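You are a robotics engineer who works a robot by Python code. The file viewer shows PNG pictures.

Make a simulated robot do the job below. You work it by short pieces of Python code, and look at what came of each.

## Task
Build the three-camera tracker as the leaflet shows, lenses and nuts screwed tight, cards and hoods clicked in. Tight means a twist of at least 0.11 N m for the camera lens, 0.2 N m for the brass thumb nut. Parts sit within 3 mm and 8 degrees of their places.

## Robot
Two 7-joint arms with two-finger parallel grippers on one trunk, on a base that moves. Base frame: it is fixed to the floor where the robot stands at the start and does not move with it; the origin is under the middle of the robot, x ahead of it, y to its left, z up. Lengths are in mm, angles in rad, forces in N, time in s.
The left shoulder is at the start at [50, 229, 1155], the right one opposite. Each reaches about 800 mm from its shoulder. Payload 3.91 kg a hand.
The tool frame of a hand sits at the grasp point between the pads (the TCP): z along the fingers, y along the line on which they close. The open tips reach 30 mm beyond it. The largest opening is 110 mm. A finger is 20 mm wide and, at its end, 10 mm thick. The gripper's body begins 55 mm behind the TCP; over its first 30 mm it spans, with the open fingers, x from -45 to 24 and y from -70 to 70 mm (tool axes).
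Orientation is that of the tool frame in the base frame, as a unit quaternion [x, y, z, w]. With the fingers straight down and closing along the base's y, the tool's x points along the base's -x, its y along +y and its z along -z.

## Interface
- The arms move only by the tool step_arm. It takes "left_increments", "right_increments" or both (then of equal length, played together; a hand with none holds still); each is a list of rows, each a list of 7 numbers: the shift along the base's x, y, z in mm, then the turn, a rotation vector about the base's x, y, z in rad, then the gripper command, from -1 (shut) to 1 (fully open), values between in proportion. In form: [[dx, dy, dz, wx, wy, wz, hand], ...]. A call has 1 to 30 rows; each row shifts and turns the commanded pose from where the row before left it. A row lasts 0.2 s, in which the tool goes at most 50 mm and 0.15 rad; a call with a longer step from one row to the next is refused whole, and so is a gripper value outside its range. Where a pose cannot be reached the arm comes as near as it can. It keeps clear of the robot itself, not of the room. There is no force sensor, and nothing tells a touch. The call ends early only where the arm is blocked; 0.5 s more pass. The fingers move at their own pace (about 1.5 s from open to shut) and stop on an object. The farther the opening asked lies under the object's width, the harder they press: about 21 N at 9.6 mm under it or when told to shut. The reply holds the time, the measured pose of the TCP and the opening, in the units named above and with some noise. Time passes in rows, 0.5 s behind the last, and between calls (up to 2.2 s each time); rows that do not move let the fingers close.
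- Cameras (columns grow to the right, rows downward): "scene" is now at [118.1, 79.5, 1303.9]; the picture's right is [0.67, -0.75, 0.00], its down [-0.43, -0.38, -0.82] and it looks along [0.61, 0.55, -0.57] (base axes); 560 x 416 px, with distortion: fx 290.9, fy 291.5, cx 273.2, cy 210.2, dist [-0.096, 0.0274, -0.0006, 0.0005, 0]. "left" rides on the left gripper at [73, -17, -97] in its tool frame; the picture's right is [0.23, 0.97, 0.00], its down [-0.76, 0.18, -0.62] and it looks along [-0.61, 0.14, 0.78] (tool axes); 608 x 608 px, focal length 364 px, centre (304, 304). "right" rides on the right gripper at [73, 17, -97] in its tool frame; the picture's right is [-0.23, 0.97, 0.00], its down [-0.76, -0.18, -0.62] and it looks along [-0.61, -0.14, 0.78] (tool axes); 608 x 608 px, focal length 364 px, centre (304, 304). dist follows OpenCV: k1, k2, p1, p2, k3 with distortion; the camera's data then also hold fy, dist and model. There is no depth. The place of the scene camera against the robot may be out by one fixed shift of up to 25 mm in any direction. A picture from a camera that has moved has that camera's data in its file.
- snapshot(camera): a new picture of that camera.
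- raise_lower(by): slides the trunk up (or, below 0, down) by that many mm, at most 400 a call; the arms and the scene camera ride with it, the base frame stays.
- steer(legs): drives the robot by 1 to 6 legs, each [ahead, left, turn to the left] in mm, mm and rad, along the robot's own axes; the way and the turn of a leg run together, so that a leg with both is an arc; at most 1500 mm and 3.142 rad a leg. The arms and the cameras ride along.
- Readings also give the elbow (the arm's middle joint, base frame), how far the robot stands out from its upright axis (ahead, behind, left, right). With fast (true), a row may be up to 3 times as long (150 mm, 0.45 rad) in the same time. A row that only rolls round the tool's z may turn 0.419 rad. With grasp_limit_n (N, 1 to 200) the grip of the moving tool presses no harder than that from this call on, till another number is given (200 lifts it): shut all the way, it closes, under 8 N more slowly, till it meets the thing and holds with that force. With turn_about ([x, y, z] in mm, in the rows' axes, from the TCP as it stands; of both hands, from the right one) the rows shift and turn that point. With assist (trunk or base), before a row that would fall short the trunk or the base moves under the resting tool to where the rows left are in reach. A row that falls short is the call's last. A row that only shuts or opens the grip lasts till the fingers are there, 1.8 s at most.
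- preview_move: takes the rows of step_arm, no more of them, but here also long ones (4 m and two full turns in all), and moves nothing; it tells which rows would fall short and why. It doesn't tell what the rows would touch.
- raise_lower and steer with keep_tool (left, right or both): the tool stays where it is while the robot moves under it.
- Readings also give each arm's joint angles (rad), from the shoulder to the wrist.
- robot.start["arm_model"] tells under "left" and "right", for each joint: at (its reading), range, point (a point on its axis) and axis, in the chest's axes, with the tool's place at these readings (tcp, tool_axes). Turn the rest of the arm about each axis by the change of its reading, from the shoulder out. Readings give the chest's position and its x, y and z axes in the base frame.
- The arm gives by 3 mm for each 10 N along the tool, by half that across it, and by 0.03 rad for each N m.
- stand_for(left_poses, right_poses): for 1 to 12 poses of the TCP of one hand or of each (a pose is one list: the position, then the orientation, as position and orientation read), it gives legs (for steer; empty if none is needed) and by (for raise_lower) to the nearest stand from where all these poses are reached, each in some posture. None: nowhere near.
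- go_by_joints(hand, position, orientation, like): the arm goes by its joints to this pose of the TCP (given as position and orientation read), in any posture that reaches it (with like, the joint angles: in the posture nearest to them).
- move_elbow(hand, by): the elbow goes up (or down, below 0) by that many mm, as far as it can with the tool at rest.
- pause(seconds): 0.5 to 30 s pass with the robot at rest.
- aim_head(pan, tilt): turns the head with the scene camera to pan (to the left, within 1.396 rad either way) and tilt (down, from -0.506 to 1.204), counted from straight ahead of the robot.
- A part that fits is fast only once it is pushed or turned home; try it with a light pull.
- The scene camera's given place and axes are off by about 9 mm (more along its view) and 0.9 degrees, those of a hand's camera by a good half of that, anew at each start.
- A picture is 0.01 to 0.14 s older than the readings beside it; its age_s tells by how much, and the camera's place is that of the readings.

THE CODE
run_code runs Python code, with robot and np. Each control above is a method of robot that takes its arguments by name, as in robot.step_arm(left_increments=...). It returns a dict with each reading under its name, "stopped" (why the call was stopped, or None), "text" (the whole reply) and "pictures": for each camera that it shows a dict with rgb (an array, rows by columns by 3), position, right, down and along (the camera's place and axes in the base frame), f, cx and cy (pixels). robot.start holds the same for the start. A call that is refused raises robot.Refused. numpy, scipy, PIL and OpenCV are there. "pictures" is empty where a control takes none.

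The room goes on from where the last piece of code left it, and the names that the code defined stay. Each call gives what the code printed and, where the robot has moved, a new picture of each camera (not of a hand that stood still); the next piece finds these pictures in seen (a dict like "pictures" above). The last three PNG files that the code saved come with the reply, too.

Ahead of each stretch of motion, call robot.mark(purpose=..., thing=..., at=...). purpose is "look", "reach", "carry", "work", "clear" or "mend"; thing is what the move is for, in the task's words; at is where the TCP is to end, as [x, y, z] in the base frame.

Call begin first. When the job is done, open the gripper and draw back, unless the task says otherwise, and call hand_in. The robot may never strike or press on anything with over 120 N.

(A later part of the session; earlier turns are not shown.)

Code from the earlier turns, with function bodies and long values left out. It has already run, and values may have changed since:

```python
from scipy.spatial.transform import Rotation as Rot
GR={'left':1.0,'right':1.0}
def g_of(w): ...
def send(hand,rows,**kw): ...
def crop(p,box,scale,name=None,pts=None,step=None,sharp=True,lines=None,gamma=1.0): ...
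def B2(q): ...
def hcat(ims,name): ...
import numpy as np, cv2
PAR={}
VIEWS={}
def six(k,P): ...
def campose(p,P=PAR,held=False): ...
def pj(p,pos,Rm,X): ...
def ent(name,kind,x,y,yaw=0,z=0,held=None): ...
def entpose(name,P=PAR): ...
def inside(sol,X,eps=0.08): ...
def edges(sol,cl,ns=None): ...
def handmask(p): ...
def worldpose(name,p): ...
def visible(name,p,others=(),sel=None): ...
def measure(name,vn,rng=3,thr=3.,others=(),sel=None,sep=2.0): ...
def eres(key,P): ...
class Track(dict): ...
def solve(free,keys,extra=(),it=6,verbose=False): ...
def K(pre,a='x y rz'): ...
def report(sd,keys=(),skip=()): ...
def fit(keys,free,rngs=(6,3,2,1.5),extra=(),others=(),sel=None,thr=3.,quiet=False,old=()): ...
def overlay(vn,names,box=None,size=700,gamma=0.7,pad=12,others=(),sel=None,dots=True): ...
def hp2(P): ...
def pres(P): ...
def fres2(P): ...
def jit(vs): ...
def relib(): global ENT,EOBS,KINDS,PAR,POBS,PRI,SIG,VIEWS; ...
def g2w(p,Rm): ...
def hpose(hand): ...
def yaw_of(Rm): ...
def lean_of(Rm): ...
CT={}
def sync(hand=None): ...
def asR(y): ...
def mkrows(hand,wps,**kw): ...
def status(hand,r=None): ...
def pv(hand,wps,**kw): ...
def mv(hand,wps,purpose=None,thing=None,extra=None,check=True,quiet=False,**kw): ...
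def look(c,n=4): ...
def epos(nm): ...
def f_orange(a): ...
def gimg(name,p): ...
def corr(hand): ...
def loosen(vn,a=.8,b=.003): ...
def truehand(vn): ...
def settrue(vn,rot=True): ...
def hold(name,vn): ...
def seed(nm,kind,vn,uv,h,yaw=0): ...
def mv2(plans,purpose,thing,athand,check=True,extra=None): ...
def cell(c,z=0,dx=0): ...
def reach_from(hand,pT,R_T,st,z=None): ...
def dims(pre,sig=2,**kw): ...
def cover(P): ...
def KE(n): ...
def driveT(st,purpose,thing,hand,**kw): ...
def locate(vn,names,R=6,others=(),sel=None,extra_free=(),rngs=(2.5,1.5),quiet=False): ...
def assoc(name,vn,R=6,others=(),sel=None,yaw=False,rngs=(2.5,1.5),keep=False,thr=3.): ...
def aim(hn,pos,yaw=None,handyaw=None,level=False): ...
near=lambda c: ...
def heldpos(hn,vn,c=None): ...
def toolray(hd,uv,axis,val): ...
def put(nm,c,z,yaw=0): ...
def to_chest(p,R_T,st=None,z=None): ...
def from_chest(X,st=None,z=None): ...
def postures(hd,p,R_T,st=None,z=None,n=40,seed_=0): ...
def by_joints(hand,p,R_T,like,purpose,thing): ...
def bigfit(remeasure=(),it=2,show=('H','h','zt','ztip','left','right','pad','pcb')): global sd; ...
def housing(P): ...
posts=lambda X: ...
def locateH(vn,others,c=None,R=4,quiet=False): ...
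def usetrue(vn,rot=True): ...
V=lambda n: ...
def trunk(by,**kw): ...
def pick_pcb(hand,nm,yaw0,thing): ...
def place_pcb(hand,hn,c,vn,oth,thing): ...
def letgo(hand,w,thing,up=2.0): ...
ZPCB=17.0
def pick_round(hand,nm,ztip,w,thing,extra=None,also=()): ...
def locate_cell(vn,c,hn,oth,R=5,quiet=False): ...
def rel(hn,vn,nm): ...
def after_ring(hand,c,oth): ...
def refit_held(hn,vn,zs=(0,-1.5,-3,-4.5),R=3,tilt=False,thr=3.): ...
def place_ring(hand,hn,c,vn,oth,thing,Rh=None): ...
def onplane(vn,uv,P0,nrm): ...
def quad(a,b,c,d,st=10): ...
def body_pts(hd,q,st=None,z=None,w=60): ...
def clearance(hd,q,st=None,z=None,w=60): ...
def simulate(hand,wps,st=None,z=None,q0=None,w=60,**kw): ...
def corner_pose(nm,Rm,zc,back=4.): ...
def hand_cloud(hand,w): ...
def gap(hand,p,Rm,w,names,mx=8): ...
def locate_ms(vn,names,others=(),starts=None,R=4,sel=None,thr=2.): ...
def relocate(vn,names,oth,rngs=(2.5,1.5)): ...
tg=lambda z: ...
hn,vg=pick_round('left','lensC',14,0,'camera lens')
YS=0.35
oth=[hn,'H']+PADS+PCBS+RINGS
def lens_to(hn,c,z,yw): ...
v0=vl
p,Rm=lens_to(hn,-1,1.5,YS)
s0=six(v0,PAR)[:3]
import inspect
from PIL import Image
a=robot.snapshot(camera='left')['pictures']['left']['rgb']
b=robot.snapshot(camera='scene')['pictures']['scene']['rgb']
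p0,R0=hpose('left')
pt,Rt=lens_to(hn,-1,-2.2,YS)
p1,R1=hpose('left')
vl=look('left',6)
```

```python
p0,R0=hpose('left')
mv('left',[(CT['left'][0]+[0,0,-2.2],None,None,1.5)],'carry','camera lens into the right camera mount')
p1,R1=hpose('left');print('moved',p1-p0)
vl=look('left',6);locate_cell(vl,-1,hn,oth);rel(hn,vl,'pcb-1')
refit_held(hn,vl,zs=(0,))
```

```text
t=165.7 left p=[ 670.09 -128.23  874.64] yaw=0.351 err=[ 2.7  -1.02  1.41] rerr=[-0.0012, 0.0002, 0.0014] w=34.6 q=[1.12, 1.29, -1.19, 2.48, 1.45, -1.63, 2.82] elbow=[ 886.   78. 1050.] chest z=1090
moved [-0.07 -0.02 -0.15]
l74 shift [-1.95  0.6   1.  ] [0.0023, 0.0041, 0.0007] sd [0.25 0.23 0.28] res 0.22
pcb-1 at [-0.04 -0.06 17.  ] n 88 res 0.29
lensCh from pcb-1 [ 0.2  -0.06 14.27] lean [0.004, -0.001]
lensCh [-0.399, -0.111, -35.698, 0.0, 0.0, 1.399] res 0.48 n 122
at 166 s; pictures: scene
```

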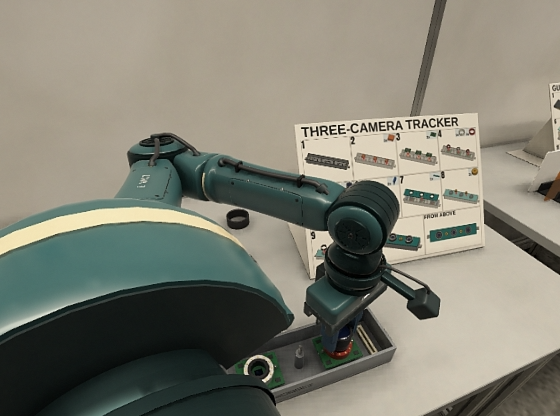

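```python
PAR[hn+'.x'],PAR[hn+'.y'],PAR[hn+'.z']=0.11,0.05,-36.7
def rollrows(ang,g,mx=0.4,ease=True):
    n=int(np.ceil(abs(ang)/mx+(1 if ease else 0)));w=np.ones(n)
    if ease and n>2: w[0]=w[-1]=0.5
    w=w/w.sum()*ang
    return [[0.,0.,0.,0.,0.,float(a),float(g)] for a in w]
def roll(hand,ang,purpose,thing,mx=0.4,quiet=False,extra=None):
    rows=rollrows(ang,GR[hand],mx)
    t=robot.preview_move(**{hand+'_increments':rows})['text']
    if 'every row is in reach' not in t: print(t);raise RuntimeError('roll not in reach')
    if purpose: robot.mark(purpose=purpose,thing=thing,at=[round(float(v),1) for v in B2(CT[hand][0])])
    r=send(hand,rows,**(extra or {}));CT[hand]=(CT[hand][0],Rot.from_euler('z',ang)*CT[hand][1])
    short=[l for l in r['text'].split('\n') if 'short' in l or 'block' in l]
    if short: print('!!',r['text'])
    if not quiet: status(hand,r)
    return r
vA=vl
r=roll('left',-2.8,'work','screw in the camera lens')
vl=look('left',6);locate_cell(vl,-1,hn,oth);rel(hn,vl,'pcb-1')
hcat([crop(vA,(240,170,380,330),600),crop(vl,(240,170,380,330),600)]).save('a.png')
overlay(vl,['H',hn,'pcb-1'],size=900).save('b.png')
```

```text
t=167.8 left p=[ 668.69 -128.03  875.44] yaw=-2.446 err=[ 1.3  -0.82  2.21] rerr=[-0.0075, 0.0041, 0.0038] w=34.6 q=[1.22, 1.3, -1.29, 2.48, 1.47, -1.6, 0.02] elbow=[ 889.   77. 1056.] chest z=1087
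l75 shift [-0.99  2.34 -0.73] [-0.0033, -0.001, 0.0006] sd [0.22 0.2  0.19] res 0.32
pcb-1 at [-0.8  -1.07 17.  ] n 6 res 1.20
lensCh from pcb-1 [ 0.99  1.65 13.63] lean [0.003, 0.011]
Traceback (most recent call last):
  File "code100", line 20, in <module>
    hcat([crop(vA,(240,170,380,330),600),crop(vl,(240,170,380,330),600)]).save('a.png')
          ~~~~^^^^^^^^^^^^^^^^^^^^^^^^^^
  File "code8", line 6, in crop
    H,W=img.shape[:2];box=[max(box[0],0),max(box[1],0),min(box[2],W),min(box[3],H)]
        ^^^^^^^^^
AttributeError: 'str' object has no attribute 'shape'
at 168 s; pictures: scene, left
```

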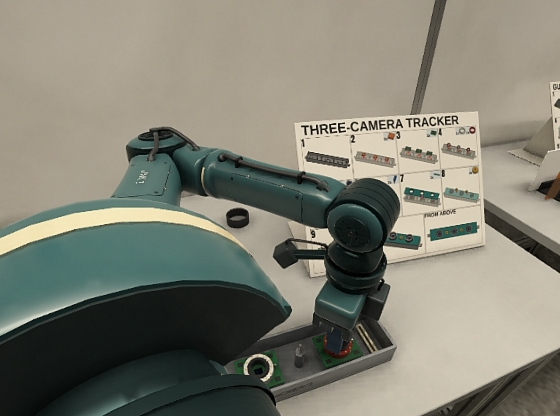

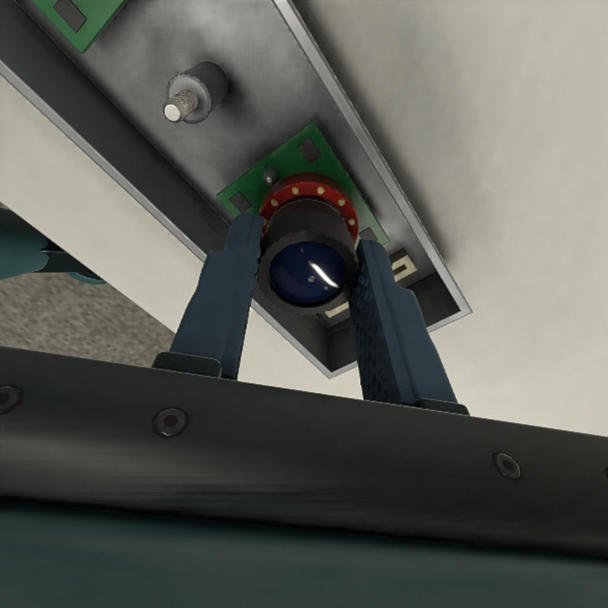

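```python
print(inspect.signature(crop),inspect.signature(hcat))
IM=lambda v:VIEWS[v]['rgb']
hcat([crop(IM(vA),(230,150,390,330),600),crop(IM(vl),(230,150,390,330),600)]).save('a.png')
locate_ms(vl,['H','pcb-1'],oth,[(0,0,0),(-2,0.6,1),(-1,2,-1),(0,1,1)],3) if False else None
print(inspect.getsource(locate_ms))
overlay(vl,['H',hn,'pcb-1'],size=1000).save('b.png')
```

```text
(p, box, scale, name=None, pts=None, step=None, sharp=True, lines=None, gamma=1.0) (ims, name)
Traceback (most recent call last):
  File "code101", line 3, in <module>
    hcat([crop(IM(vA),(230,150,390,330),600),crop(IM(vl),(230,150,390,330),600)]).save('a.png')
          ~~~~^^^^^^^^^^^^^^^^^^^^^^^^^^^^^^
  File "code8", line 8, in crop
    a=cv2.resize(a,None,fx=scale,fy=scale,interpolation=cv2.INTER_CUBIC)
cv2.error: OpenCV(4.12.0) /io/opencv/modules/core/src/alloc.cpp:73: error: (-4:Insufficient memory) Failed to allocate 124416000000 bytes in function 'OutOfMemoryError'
at 168 s; pictures: none, as the robot has not moved
```

```python
hcat([crop(IM(vA),(230,150,390,330),4),crop(IM(vl),(230,150,390,330),4)],'a.png')
overlay(vl,['H',hn,'pcb-1'],size=1000).save('b.png')
```

```text
at 168 s; pictures: a.png, b.png
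```

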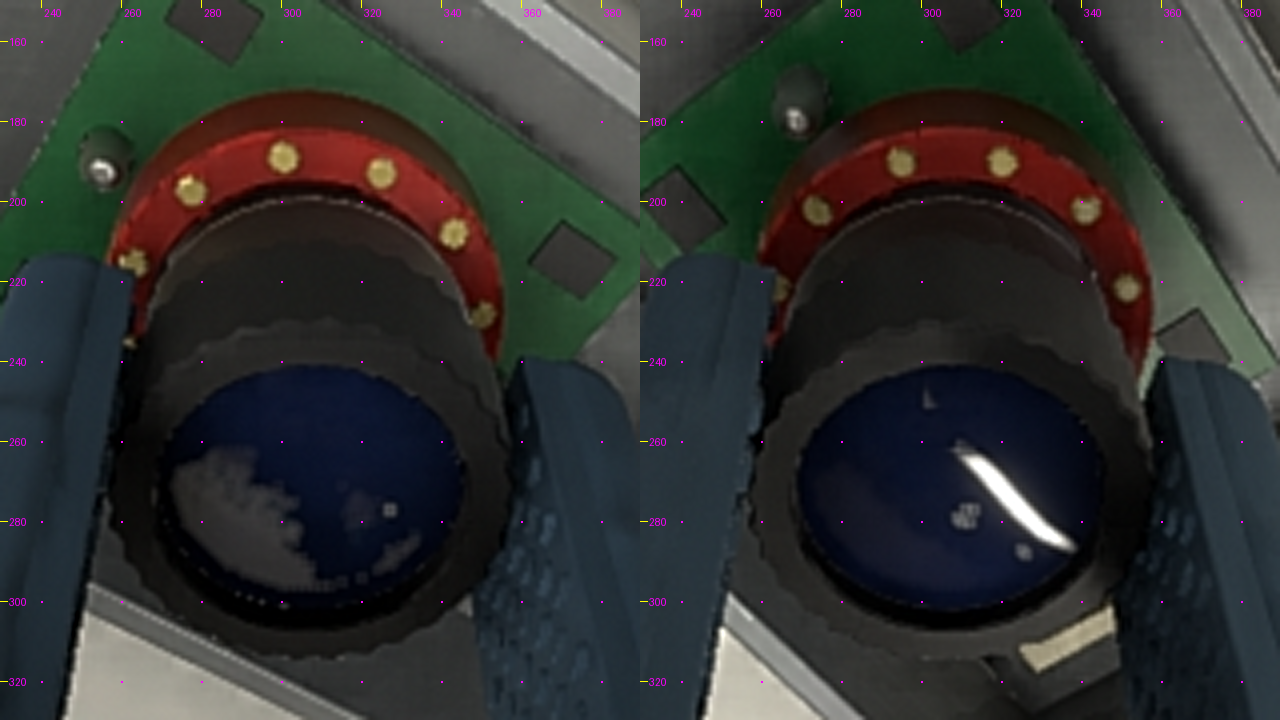

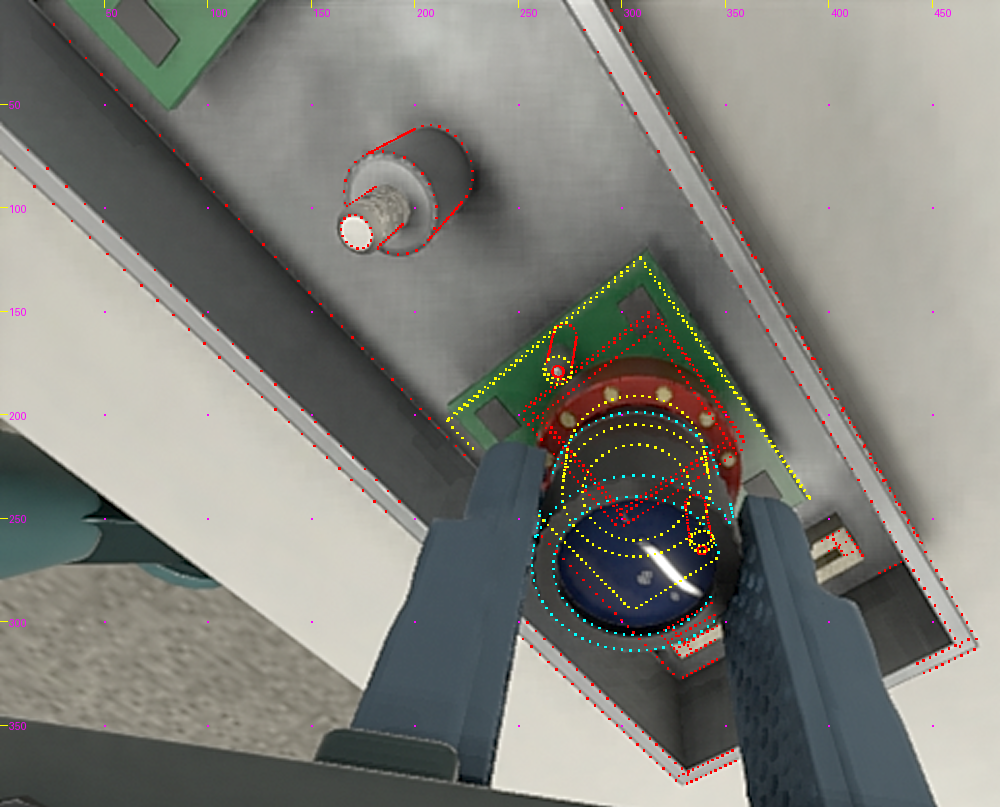

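```python
put('pcb-1',-1,17.,0)
def lensz(vn,c,hn,oth):
    locateH(vn,[hn]+[o for o in oth if o!=hn],None,R=5,quiet=True)
    o,Rm=worldpose(hn,VIEWS[vn]);q=o-cell(c,17.);print(vn,'shift',np.round(six(vn,PAR),3).tolist(),'res %.2f'%np.median(np.abs(eres(('H',vn),PAR))),'lens rel board',q,'lean',np.round(Rm[:2,2],3).tolist());return q
lensz(vA,-1,hn,oth);lensz(vl,-1,hn,oth);vB=vl
r=roll('left',-2.75,'work','screw in the camera lens')
vl=look('left',6);lensz(vl,-1,hn,oth)
hcat([crop(IM(vA),(230,150,390,330),4),crop(IM(vl),(230,150,390,330),4)],'a.png')
```

```text
l74 shift [-1.947, 0.596, 0.997, 0.002, 0.004, 0.001] res 0.22 lens rel board [ 0.16 -0.12 14.27] lean [0.004, -0.001]
l75 shift [-0.992, 2.344, -0.733, -0.003, -0.001, 0.001] res 0.32 lens rel board [ 0.18  0.59 13.63] lean [0.003, 0.011]
t=169.8 left p=[ 668.6  -128.05  873.99] yaw=1.084 err=[ 1.21 -0.85  0.76] rerr=[0.0021, -0.0019, 0.0007] w=34.6 q=[1.2, 1.3, -1.28, 2.48, 1.45, -1.61, -2.72] elbow=[ 889.   79. 1058.] chest z=1090
l76 shift [-1.187, 0.537, 0.897, -0.001, 0.002, -0.0] res 0.18 lens rel board [-0.24 -0.33 13.56] lean [0.0, -0.001]
at 170 s; pictures: scene, left, a.png
```

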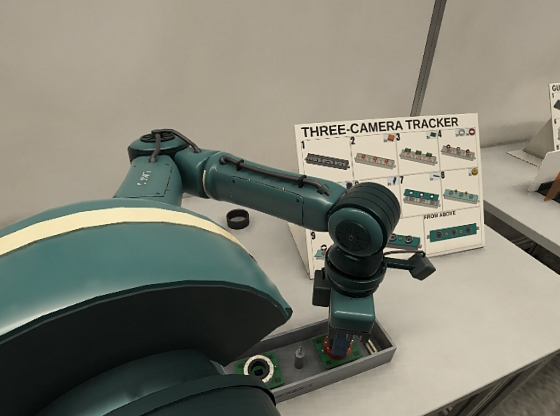

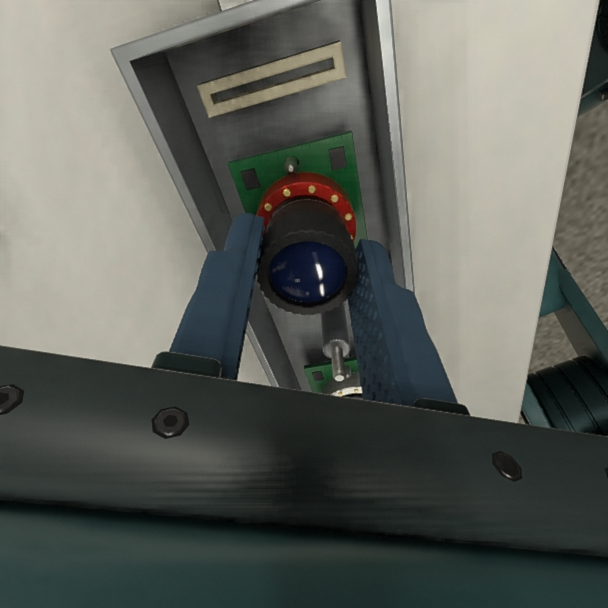

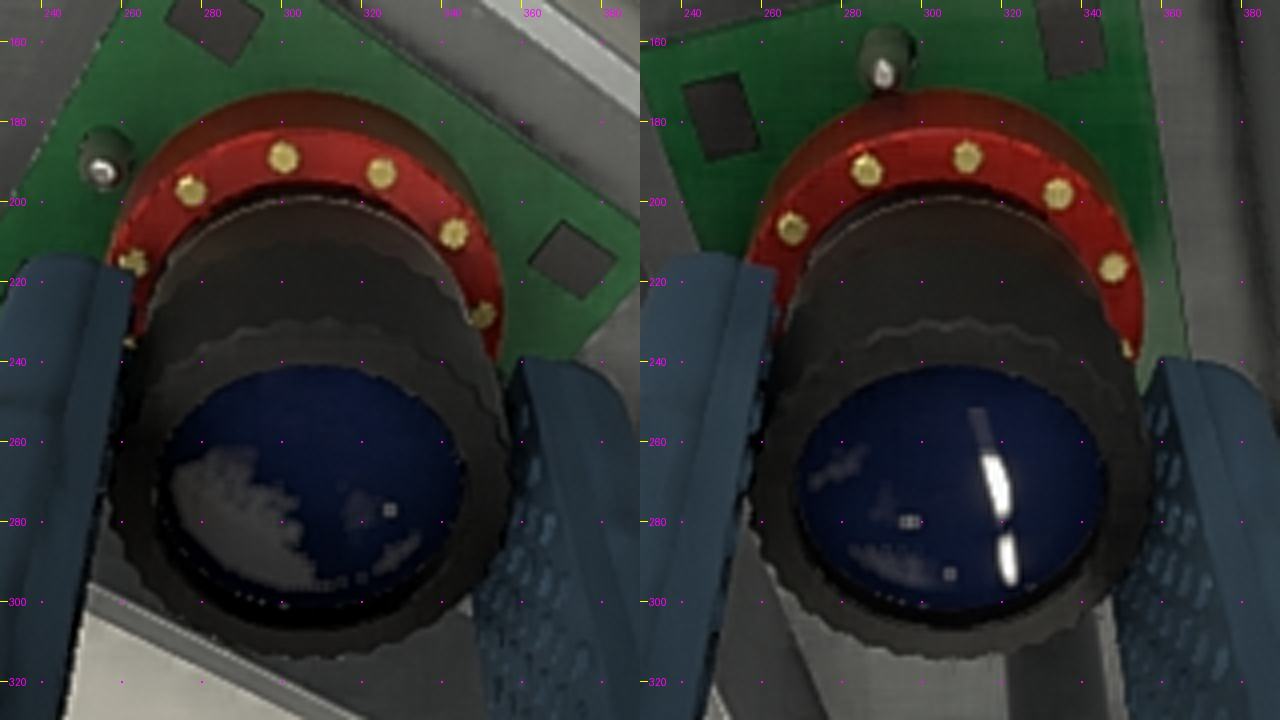

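```python
def rewind(hand,ang,wopen,thing,dz=0.):
    """open, roll the wrist back, shut again"""
    go=g_of(wopen);rows=[[0.]*6+[go]]+rollrows(ang,go,0.41)
    if dz: rows.append([0.,0.,float(dz),0.,0.,0.,go])
    rows.append([0.]*6+[-1.])
    t=robot.preview_move(**{hand+'_increments':rows})['text']
    if 'every row is in reach' not in t: print(t);raise RuntimeError('roll not in reach')
    robot.mark(purpose='work',thing=thing,at=[round(float(v),1) for v in B2(CT[hand][0]+[0,0,dz])])
    r=send(hand,rows);CT[hand]=(CT[hand][0]+[0,0,dz],Rot.from_euler('z',ang)*CT[hand][1]);GR[hand]=-1.;status(hand,r);return r
rewind('left',5.55,43,'screw in the camera lens: wind the wrist back and grip again')
vl=look('left',6);lensz(vl,-1,hn,oth)
sv=six(hn,PAR).copy();refit_held(hn,vl,zs=(0,-1.5,1.5));
hcat([crop(IM(vA),(230,150,390,330),4),crop(IM(vl),(230,150,390,330),4)],'a.png')
```

```text
t=174.5 left p=[ 669.5  -128.16  873.3 ] yaw=0.354 err=[ 2.11 -0.96  0.07] rerr=[0.0078, -0.0028, 0.004] w=34.5 q=[1.15, 1.29, -1.22, 2.47, 1.46, -1.63, 2.83] elbow=[ 887.   75. 1053.] chest z=1086
l77 shift [-1.722, 0.754, 0.172, 0.001, 0.005, 0.001] res 0.22 lens rel board [-0.27  0.33 12.01] lean [0.002, -0.009]
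lensCh [1.131, 0.395, -36.361, 0.0, 0.0, 1.399] res 0.38 n 117
at 175 s; pictures: scene, left, a.png
```

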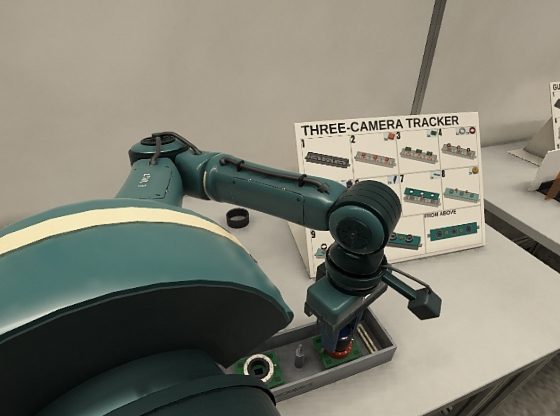

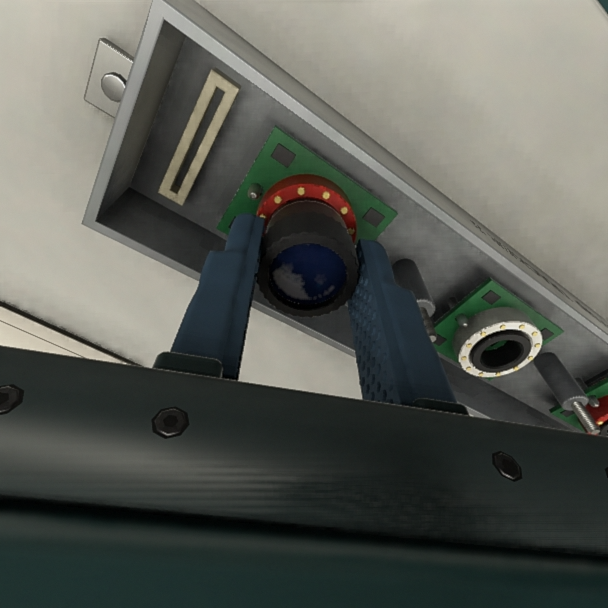

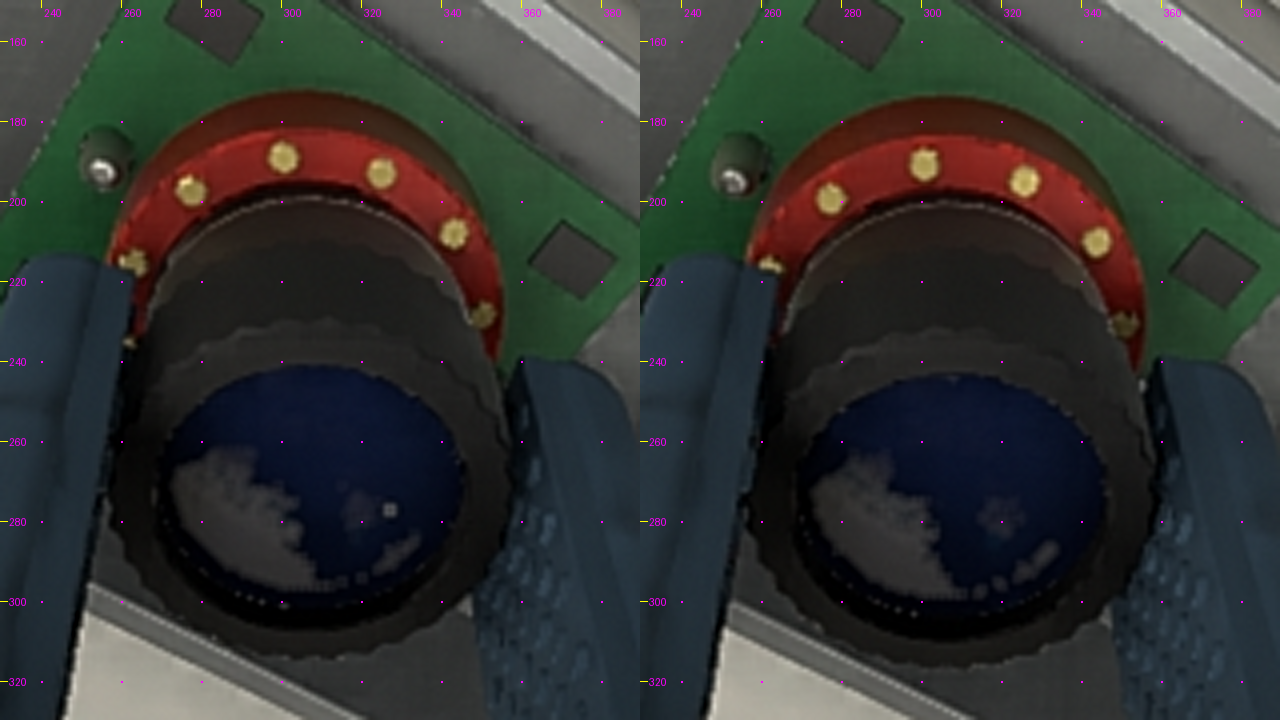

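```python
PAR[hn+'.x'],PAR[hn+'.y'],PAR[hn+'.z']=0.11,0.05,-35.15
vA=vl
def twist(hand,ang,thing,dz=0.,mx=0.4,quiet=False):
    rows=rollrows(ang,GR[hand],mx)
    if dz: rows=[[0.,0.,float(dz),0.,0.,float(np.sign(ang)*0.1),GR[hand]]]+rollrows(ang-np.sign(ang)*0.1,GR[hand],mx)
    t=robot.preview_move(**{hand+'_increments':rows})['text']
    if 'every row is in reach' not in t: print(t);raise RuntimeError('roll not in reach')
    robot.mark(purpose='work',thing=thing,at=[round(float(v),1) for v in B2(CT[hand][0]+[0,0,dz])])
    r=send(hand,rows);CT[hand]=(CT[hand][0]+[0,0,dz],Rot.from_euler('z',ang)*CT[hand][1])
    short=[l for l in r['text'].split('\n') if 'short' in l or 'block' in l]
    if short: print('!!',r['text'])
    if not quiet: status(hand,r)
    return r
def yawlag(vn):
    hd=VIEWS[vn]['cam'];p,Rm=truehand(vn);print('true rot err',np.round((Rm*CT[hd][1].inv()).as_rotvec(),4).tolist(),'true pos err',p-CT[hd][0])
yawlag(vl)
twist('left',-2.8,'screw in the camera lens',dz=-0.8)
vl=look('left',6);lensz(vl,-1,hn,oth);yawlag(vl)
hcat([crop(IM(vA),(230,150,390,330),4),crop(IM(vl),(230,150,390,330),4)],'a.png')
```

```text
true rot err [0.0092, 0.0024, 0.005] true pos err [-0.17 -0.01  0.  ]
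t=176.7 left p=[ 668.31 -128.91  872.02] yaw=-2.449 err=[ 0.93 -1.71 -0.41] rerr=[-0.008, 0.0032, 0.0014] w=34.4 q=[1.21, 1.3, -1.29, 2.48, 1.46, -1.6, 0.02] elbow=[ 889.   77. 1055.] chest z=1085
l78 shift [-0.704, 3.343, 0.358, -0.003, -0.001, 0.003] res 0.30 lens rel board [ 0.24  0.64 12.85] lean [0.002, 0.011]
true rot err [-0.011, 0.0024, 0.0043] true pos err [0.47 1.22 0.09]
at 177 s; pictures: scene, left, a.png
```

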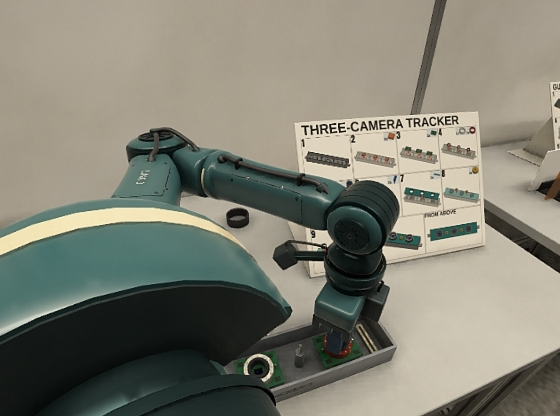

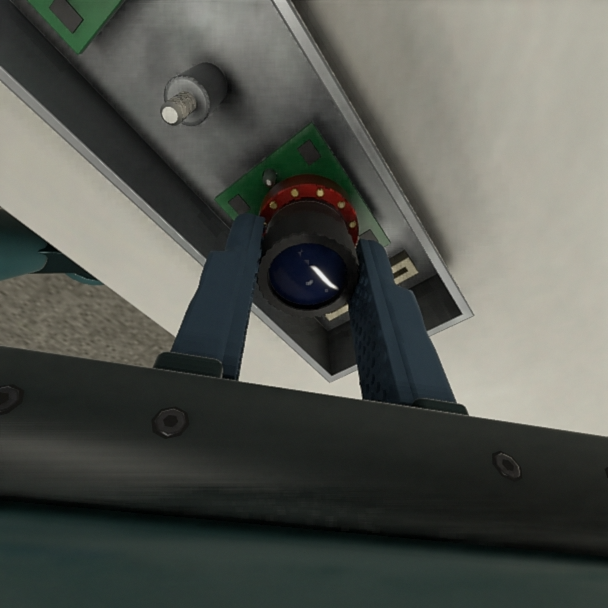

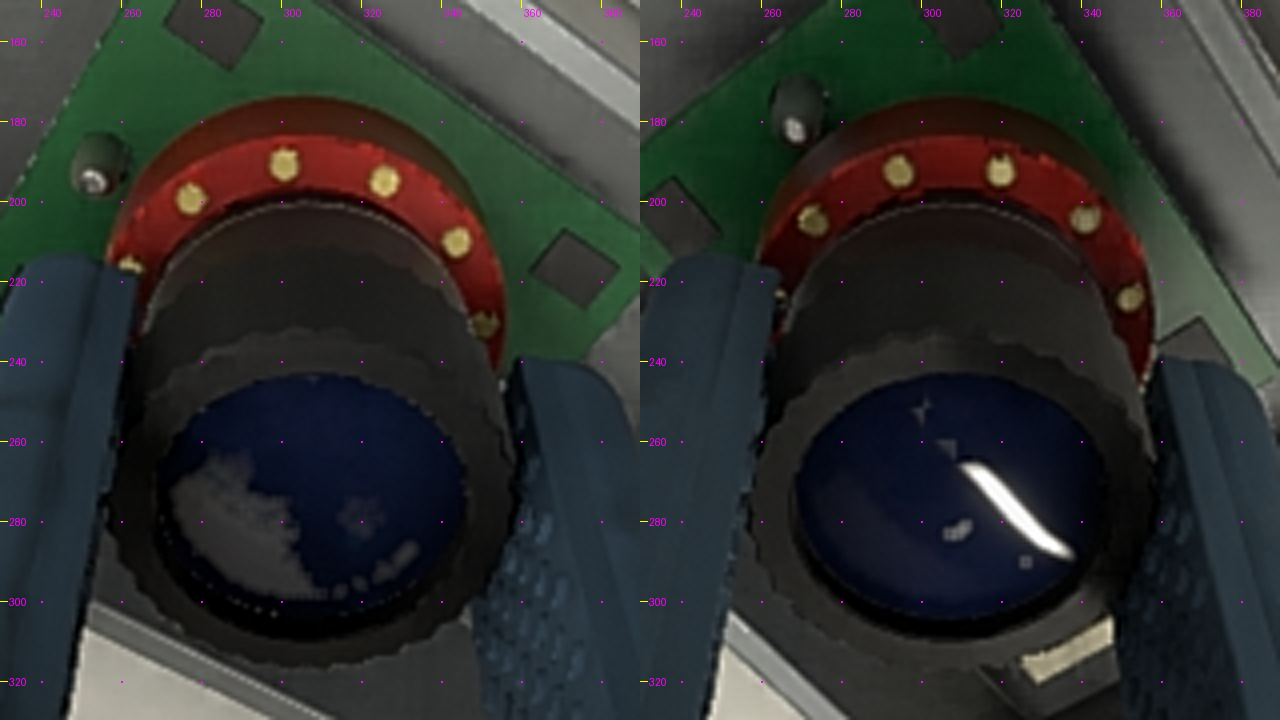

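```python
twist('left',-2.75,'screw in the camera lens')
vl=look('left',6);lensz(vl,-1,hn,oth);yawlag(vl)
hcat([crop(IM(vA),(230,150,390,330),4),crop(IM(vl),(230,150,390,330),4)],'a.png')
```

```text
t=178.6 left p=[ 668.85 -129.27  872.72] yaw=1.085 err=[ 1.46 -2.06  0.29] rerr=[0.0012, -0.002, 0.0022] w=34.4 q=[1.21, 1.3, -1.3, 2.48, 1.46, -1.6, -2.72] elbow=[ 888.   77. 1055.] chest z=1087
l79 shift [-1.329, 1.609, -0.232, 0.001, 0.003, -0.0] res 0.18 lens rel board [-0.28 -0.26 12.83] lean [0.001, -0.002]
true rot err [0.002, 0.0011, 0.0021] true pos err [-0.16 -0.37  0.07]
at 179 s; pictures: scene, left, a.png
```

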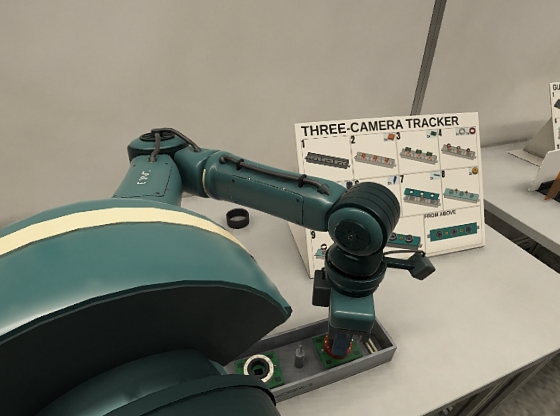

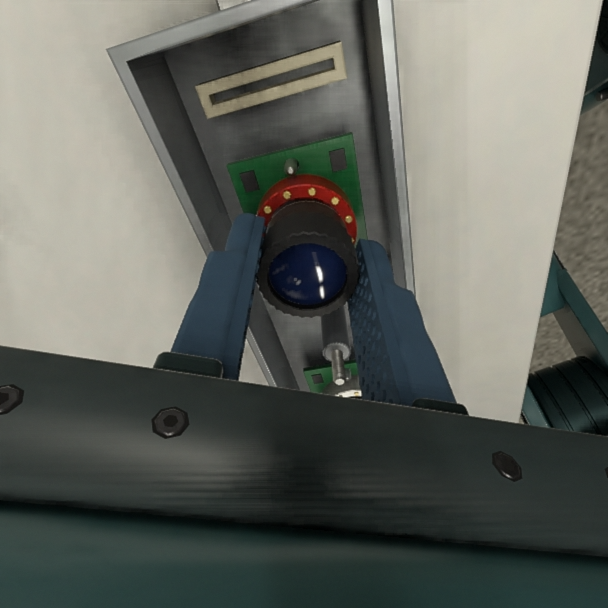

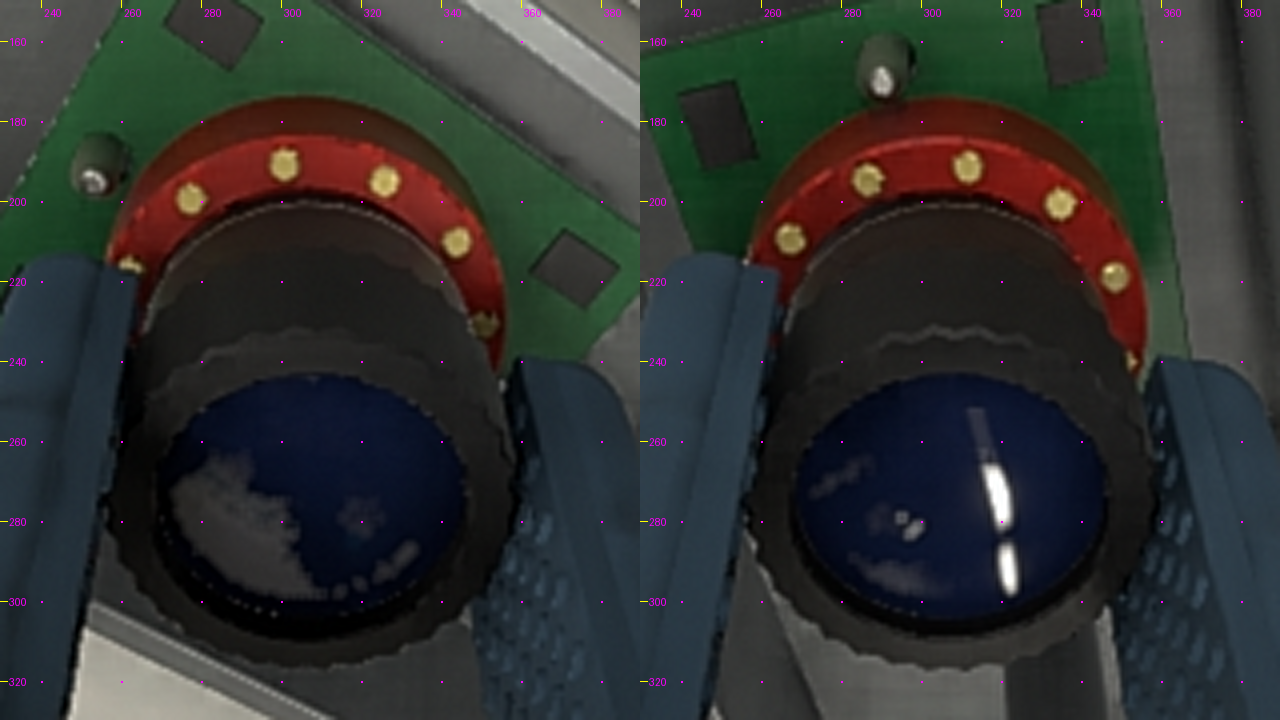

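```python
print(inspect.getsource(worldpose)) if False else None
import scipy.ndimage as ndi
def proj_held(vn,X):
    """pixels of points given in the held-thing frame of the hand (FLIP axes)"""
    p=VIEWS[vn];pt,Rt=campose(p,held=True)
    return None
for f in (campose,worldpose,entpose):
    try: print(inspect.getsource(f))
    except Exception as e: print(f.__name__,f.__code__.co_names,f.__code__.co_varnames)
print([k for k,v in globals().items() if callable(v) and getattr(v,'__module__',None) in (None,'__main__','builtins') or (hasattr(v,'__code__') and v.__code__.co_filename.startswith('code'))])
```

```text
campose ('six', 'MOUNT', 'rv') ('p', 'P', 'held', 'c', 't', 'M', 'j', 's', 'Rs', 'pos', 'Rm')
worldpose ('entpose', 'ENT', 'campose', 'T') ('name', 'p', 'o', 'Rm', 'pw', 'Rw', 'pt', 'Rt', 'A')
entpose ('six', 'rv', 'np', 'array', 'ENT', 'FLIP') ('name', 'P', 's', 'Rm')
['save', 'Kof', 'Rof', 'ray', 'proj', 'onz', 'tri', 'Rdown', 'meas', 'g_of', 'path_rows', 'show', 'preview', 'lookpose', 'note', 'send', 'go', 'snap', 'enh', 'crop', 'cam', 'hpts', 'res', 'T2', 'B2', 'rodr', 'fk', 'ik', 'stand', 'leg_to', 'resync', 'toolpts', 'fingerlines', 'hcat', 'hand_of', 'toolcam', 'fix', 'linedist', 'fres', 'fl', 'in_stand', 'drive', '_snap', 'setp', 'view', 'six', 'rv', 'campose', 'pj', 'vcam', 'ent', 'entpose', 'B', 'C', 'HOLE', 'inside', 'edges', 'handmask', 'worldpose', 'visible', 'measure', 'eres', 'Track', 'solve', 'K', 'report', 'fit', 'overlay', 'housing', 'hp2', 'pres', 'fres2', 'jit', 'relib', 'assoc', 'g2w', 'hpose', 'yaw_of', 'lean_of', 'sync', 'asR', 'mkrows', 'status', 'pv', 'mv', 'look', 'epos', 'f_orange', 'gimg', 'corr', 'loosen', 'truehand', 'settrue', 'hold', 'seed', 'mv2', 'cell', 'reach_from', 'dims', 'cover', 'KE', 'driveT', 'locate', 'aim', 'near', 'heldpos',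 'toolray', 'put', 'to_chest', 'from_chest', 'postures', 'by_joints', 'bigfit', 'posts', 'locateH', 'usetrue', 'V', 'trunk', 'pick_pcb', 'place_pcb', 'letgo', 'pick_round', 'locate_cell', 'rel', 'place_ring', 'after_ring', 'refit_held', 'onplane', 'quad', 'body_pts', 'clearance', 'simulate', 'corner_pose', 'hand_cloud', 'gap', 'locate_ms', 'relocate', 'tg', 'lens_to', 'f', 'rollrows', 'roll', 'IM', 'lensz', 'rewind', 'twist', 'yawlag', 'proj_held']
at 179 s; pictures: none, as the robot has not moved
```

```python
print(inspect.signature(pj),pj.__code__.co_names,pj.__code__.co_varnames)
def hproj(vn,hn,Xl):
    p=VIEWS[vn];o,Re=entpose(hn);X=o+Xl@Re.T;pos,Rm=campose(p,held=True);c=(X-pos)@Rm
    return np.c_[p['f']*c[:,0]/c[:,2]+p['cx'],p['f']*c[:,1]/c[:,2]+p['cy']]
def unwrap(vn,hn,r0,r1,z,na=720,nr=24):
    a=np.linspace(0,2*np.pi,na,endpoint=False);rr=np.linspace(r0,r1,nr);A,Rr=np.meshgrid(a-PAR[hn+'.rz'],rr)
    uv=hproj(vn,hn,np.c_[(Rr*np.cos(A)).ravel(),(Rr*np.sin(A)).ravel(),np.full(A.size,z)])
    g=np.asarray(IM(vn),float).mean(2);return ndi.map_coordinates(g,[uv[:,1],uv[:,0]],order=3).reshape(nr,na)
U=[unwrap(v,hn,15,19,PAR['lens.h']) for v in('l77','l78','l79')]
im=np.vstack([np.vstack([np.clip((u/110)**0.8*255,0,255),np.full((2,720),255)]) for u in U]).astype(np.uint8)
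Image.fromarray(im).resize((1440,im.shape[0]*5),Image.BICUBIC).save('a.png')
for u in U:
    s=u[9:16].mean(0);s=np.log(s);s=s-ndi.gaussian_filter1d(s,14,mode='wrap');F=np.fft.rfft(np.clip(s,-.1,.1));k=np.argsort(-np.abs(F[15:60]))[:3]+15;print(k,np.abs(F[k]).round(1),np.angle(F[k]).round(2))
```

```text
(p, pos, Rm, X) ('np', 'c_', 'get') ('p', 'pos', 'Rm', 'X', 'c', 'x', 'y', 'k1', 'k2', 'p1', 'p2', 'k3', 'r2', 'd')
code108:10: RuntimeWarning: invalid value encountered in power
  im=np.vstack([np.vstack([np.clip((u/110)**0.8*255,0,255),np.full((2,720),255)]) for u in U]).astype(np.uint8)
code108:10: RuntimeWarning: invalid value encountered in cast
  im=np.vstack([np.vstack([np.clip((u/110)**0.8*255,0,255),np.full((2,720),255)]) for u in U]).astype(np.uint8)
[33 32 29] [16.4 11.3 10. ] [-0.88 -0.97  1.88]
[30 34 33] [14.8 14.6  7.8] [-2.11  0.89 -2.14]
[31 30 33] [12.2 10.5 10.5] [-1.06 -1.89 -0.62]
at 179 s; pictures: a.png
```

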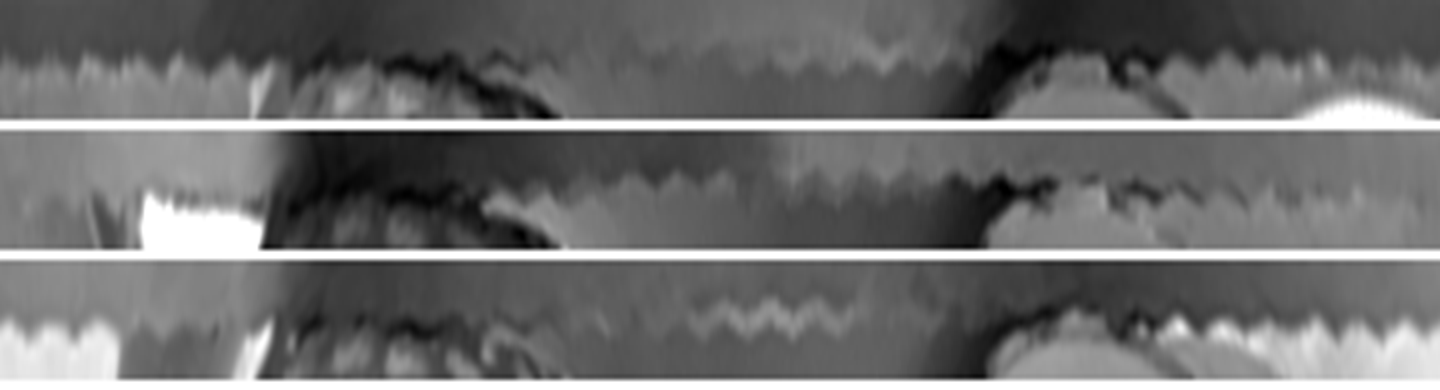

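```python
def knurl(vs,hn,name='a.png',r0=15,r1=19,z=None):
    U=[unwrap(v,hn,r0,r1,PAR['lens.h'] if z is None else z) for v in vs]
    im=np.vstack([np.vstack([np.clip((np.clip(u,0,None)/110)**0.8*255,0,255),np.full((2,720),255)]) for u in U]).astype(np.uint8)
    Image.fromarray(im).resize((1440,im.shape[0]*5),Image.BICUBIC).save(name)
def lag(hand): return (hpose(hand)[1]*CT[hand][1].inv()).as_rotvec()[2]
rewind('left',5.55,43,'screw in the camera lens: wind the wrist back and grip again')
vs=[look('left',6)];lensz(vs[-1],-1,hn,oth);yawlag(vs[-1])
for ang,dz in((-2.8,-0.8),(-2.75,0)):
    twist('left',ang,'screw in the camera lens',dz=dz)
    vs.append(look('left',6));lensz(vs[-1],-1,hn,oth);yawlag(vs[-1])
    if lag('left')>0.008: print('resists');break
knurl(vs,hn)
```

```text
t=183.2 left p=[ 669.55 -128.83  872.8 ] yaw=0.352 err=[ 2.16 -1.62  0.37] rerr=[0.0021, -0.005, 0.0023] w=34.5 q=[1.14, 1.29, -1.22, 2.48, 1.44, -1.62, 2.82] elbow=[ 886.   77. 1048.] chest z=1088
l80 shift [-1.768, 1.121, -0.451, 0.003, 0.006, -0.0] res 0.22 lens rel board [-0.28 -0.09 12.41] lean [0.001, -0.005]
true rot err [0.0047, 0.0013, 0.0022] true pos err [-0.23 -0.25 -0.34]
t=185.4 left p=[ 667.07 -128.05  871.12] yaw=-2.453 err=[-0.32 -0.85 -0.51] rerr=[-0.0076, -0.0009, -0.0031] w=34.5 q=[1.15, 1.3, -1.25, 2.48, 1.44, -1.61, 0.02] elbow=[ 890.   78. 1052.] chest z=1087
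l81 shift [0.378, 2.535, 0.119, -0.002, -0.001, 0.002] res 0.28 lens rel board [ 0.22  0.83 11.65] lean [-0.002, 0.01]
true rot err [-0.01, -0.0021, -0.0013] true pos err [ 0.29  1.38 -0.31]
t=187.3 left p=[ 669.5  -128.14  870.34] yaw=1.086 err=[ 2.11 -0.93 -1.28] rerr=[0.0019, -0.0003, 0.0023] w=34.5 q=[1.21, 1.3, -1.32, 2.47, 1.44, -1.59, -2.72] elbow=[ 889.   74. 1060.] chest z=1090
l82 shift [-1.917, 0.454, 0.908, 0.0, 0.003, -0.001] res 0.18 lens rel board [-0.22 -0.35 11.55] lean [0.002, -0.002]
true rot err [0.0022, 0.0024, 0.0018] true pos err [-0.05 -0.46 -0.4 ]
at 187 s; pictures: scene, a.png
```

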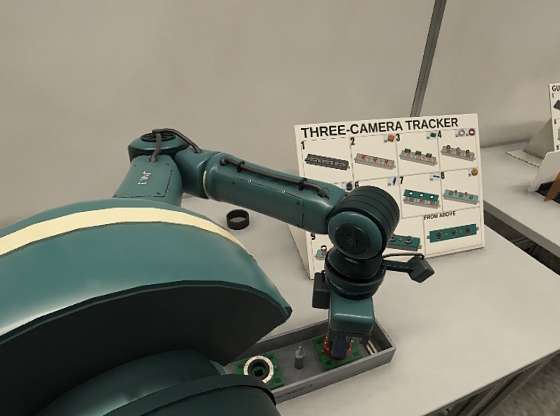

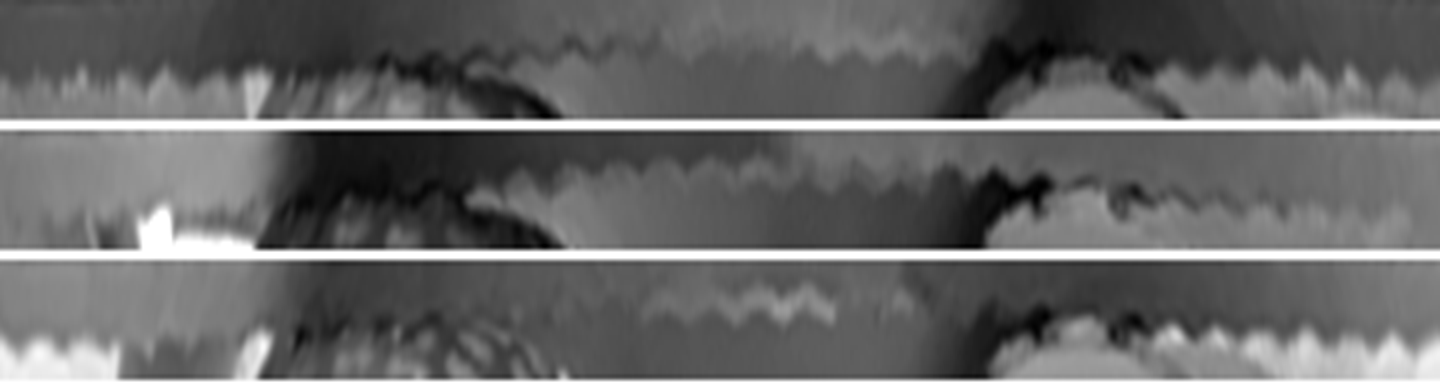

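```python
def lensH(vn,c,z0=13,nm='lensW',quiet=False):
    q=cell(c,17.);ent(nm,'lens',q[0],q[1],0,17+z0);best=None
    for dz in(0,-1.5,1.5):
        PAR[nm+'.z']=17+z0+dz
        for rg in(3,2,1.5):
            measure(nm,vn,rg,2,[],lambda X:X[:,2]>PAR['lens.h']-0.5);solve([nm+'.z'],[(nm,vn)],it=3)
        e=np.abs(eres((nm,vn),PAR));sc=np.exp(-(e/0.5)**2).sum()
        if best is None or sc>best[0]: best=(sc,PAR[nm+'.z'],np.median(e),len(e))
    PAR[nm+'.z']=best[1]
    if not quiet: print(vn,'lens bottom above board %.2f res %.2f n %d'%(best[1]-17,best[2],best[3]))
    return best[1]-17
for v in('l73','l74','l77','l80','l75','l78','l81','l76','l79','l82'): lensH(v,-1)
overlay('l82',['lensW','H'],box=(220,140,400,330),size=900).save('a.png')
```

```text
l73 lens bottom above board 15.06 res 0.51 n 93
l74 lens bottom above board 14.90 res 0.57 n 94
l77 lens bottom above board 13.52 res 0.59 n 93
l80 lens bottom above board 12.94 res 0.54 n 101
l75 lens bottom above board 13.03 res 0.39 n 104
l78 lens bottom above board 12.06 res 0.45 n 101
l81 lens bottom above board 11.44 res 0.67 n 86
l76 lens bottom above board 13.27 res 0.45 n 102
l79 lens bottom above board 12.45 res 0.54 n 99
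l82 lens bottom above board 11.79 res 0.39 n 98
at 187 s; pictures: a.png
```

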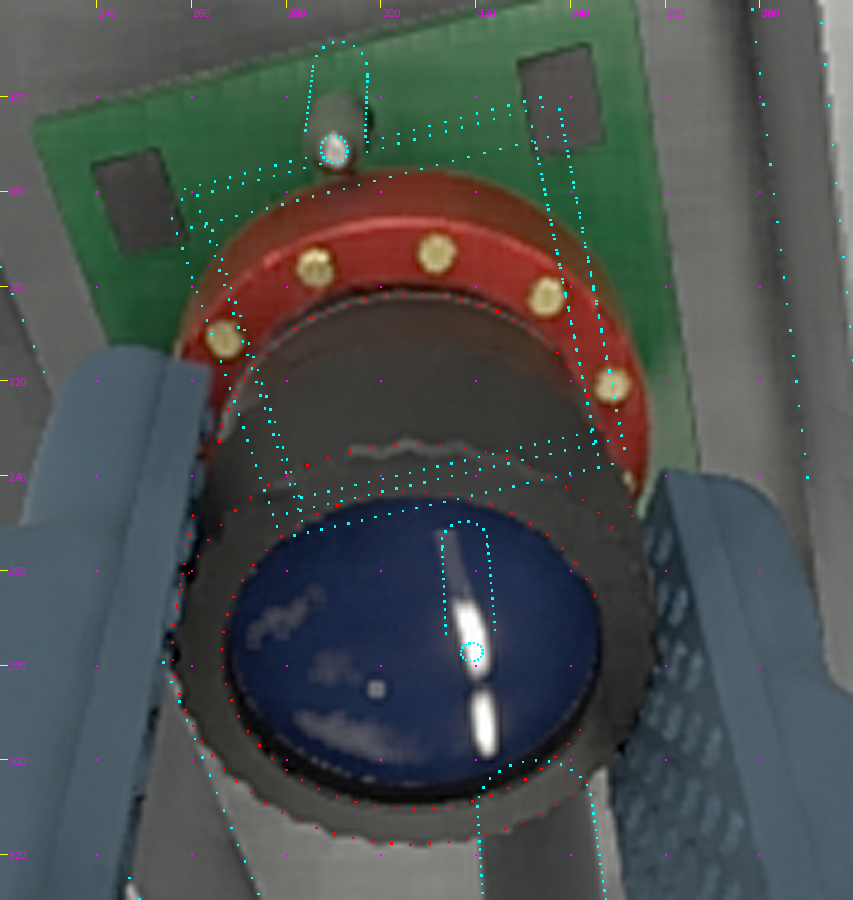

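```python
rewind('left',5.55,43,'screw in the camera lens: wind the wrist back and grip again')
vs=[look('left',6)];lensz(vs[-1],-1,hn,oth);yawlag(vs[-1]);lensH(vs[-1],-1,12)
for ang,dz in((-2.8,-0.5),(-2.75,0)):
    twist('left',ang,'screw in the camera lens',dz=dz)
    vs.append(look('left',6));lensz(vs[-1],-1,hn,oth);yawlag(vs[-1]);lensH(vs[-1],-1,11)
    if lag('left')>0.007: print('resists');break
knurl(vs,hn)
```

```text
t=191.8 left p=[ 668.52 -130.02  871.65] yaw=0.352 err=[ 1.13 -2.82  0.02] rerr=[0.0007, -0.0051, 0.0025] w=34.7 q=[1.1, 1.29, -1.2, 2.48, 1.43, -1.62, 2.82] elbow=[ 889.   77. 1050.] chest z=1089
l83 shift [-1.189, 2.226, -0.139, 0.004, 0.005, -0.0] res 0.26 lens rel board [-0.5  -0.08 11.71] lean [-0.0, -0.004]
true rot err [0.0044, -0.0004, 0.0022] true pos err [-0.51 -0.24 -0.24]
l83 lens bottom above board 11.71 res 0.57 n 100
t=194.0 left p=[ 668.36 -129.83  871.18] yaw=-2.445 err=[ 0.97 -2.63  0.05] rerr=[-0.0013, 0.0066, 0.0054] w=34.7 q=[1.17, 1.3, -1.26, 2.47, 1.44, -1.6, 0.02] elbow=[ 889.   78. 1054.] chest z=1090
l84 shift [-0.519, 4.006, -0.3, -0.002, -0.002, 0.003] res 0.32 lens rel board [ 0.51  0.7  11.25] lean [0.005, 0.004]
true rot err [-0.0037, 0.0046, 0.0082] true pos err [ 0.81  1.03 -0.2 ]
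l84 lens bottom above board 11.29 res 0.35 n 104
t=195.9 left p=[ 670.76 -128.39  870.03] yaw=1.089 err=[ 3.37 -1.18 -1.1 ] rerr=[0.0062, -0.0044, 0.0055] w=34.0 q=[1.2, 1.29, -1.3, 2.47, 1.44, -1.6, -2.72] elbow=[ 888.   77. 1058.] chest z=1089
l85 shift [-2.848, 0.895, 1.163, 0.001, 0.004, 0.0] res 0.20 lens rel board [ 0.03  0.05 11.5 ] lean [-0.0, -0.007]
true rot err [0.0068, -0.0003, 0.0056] true pos err [ 0.11 -0.22  0.04]
l85 lens bottom above board 11.31 res 0.40 n 99
at 196 s; pictures: scene, a.png
```

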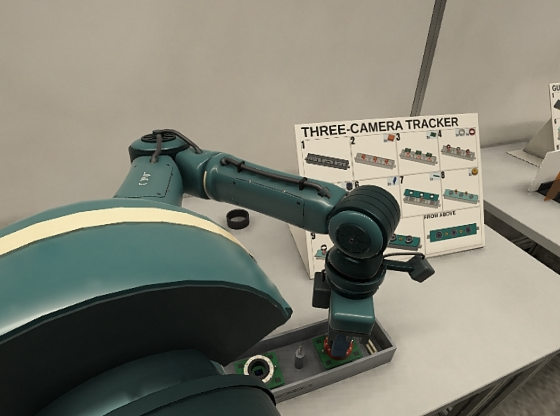

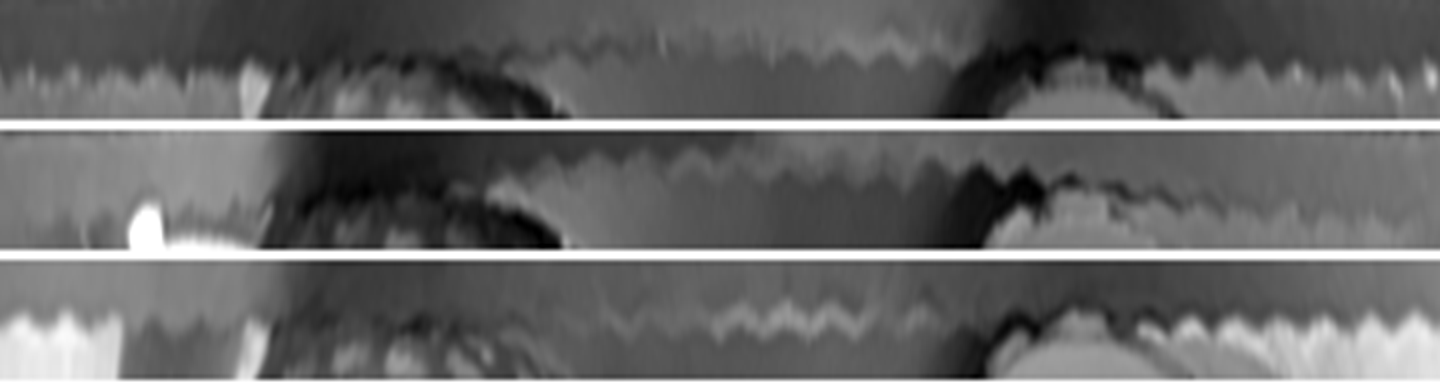

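```python
v0=look('left',6);lensz(v0,-1,hn,oth);yawlag(v0)
r=twist('left',-0.11,'tighten the camera lens')
v1=look('left',1);v2=look('left',6);lensz(v2,-1,hn,oth);yawlag(v2)
knurl([v0,v1,v2],hn)
hcat([crop(IM(v0),(240,210,380,330),5),crop(IM(v2),(240,210,380,330),5)],'b.png')
```

```text
l86 shift [-2.849, 0.894, 1.162, 0.001, 0.004, 0.0] res 0.20 lens rel board [ 0.03  0.05 11.5 ] lean [-0.0, -0.007]
true rot err [0.0068, -0.0003, 0.0056] true pos err [ 0.11 -0.22  0.04]
t=196.6 left p=[ 669.94 -130.29  871.08] yaw=0.983 err=[ 2.55 -3.09 -0.04] rerr=[0.0062, -0.0056, 0.0099] w=34.4 q=[1.2, 1.29, -1.3, 2.47, 1.44, -1.6, -2.83] elbow=[ 889.   73. 1058.] chest z=1090
l88 shift [-2.125, 2.265, 0.019, 0.002, 0.004, 0.001] res 0.15 lens rel board [ 0.03 -0.31 11.47] lean [-0.002, -0.008]
true rot err [0.0081, -0.002, 0.0106] true pos err [ 0.03 -0.62  0.02]
at 197 s; pictures: scene, left, a.png, b.png
```

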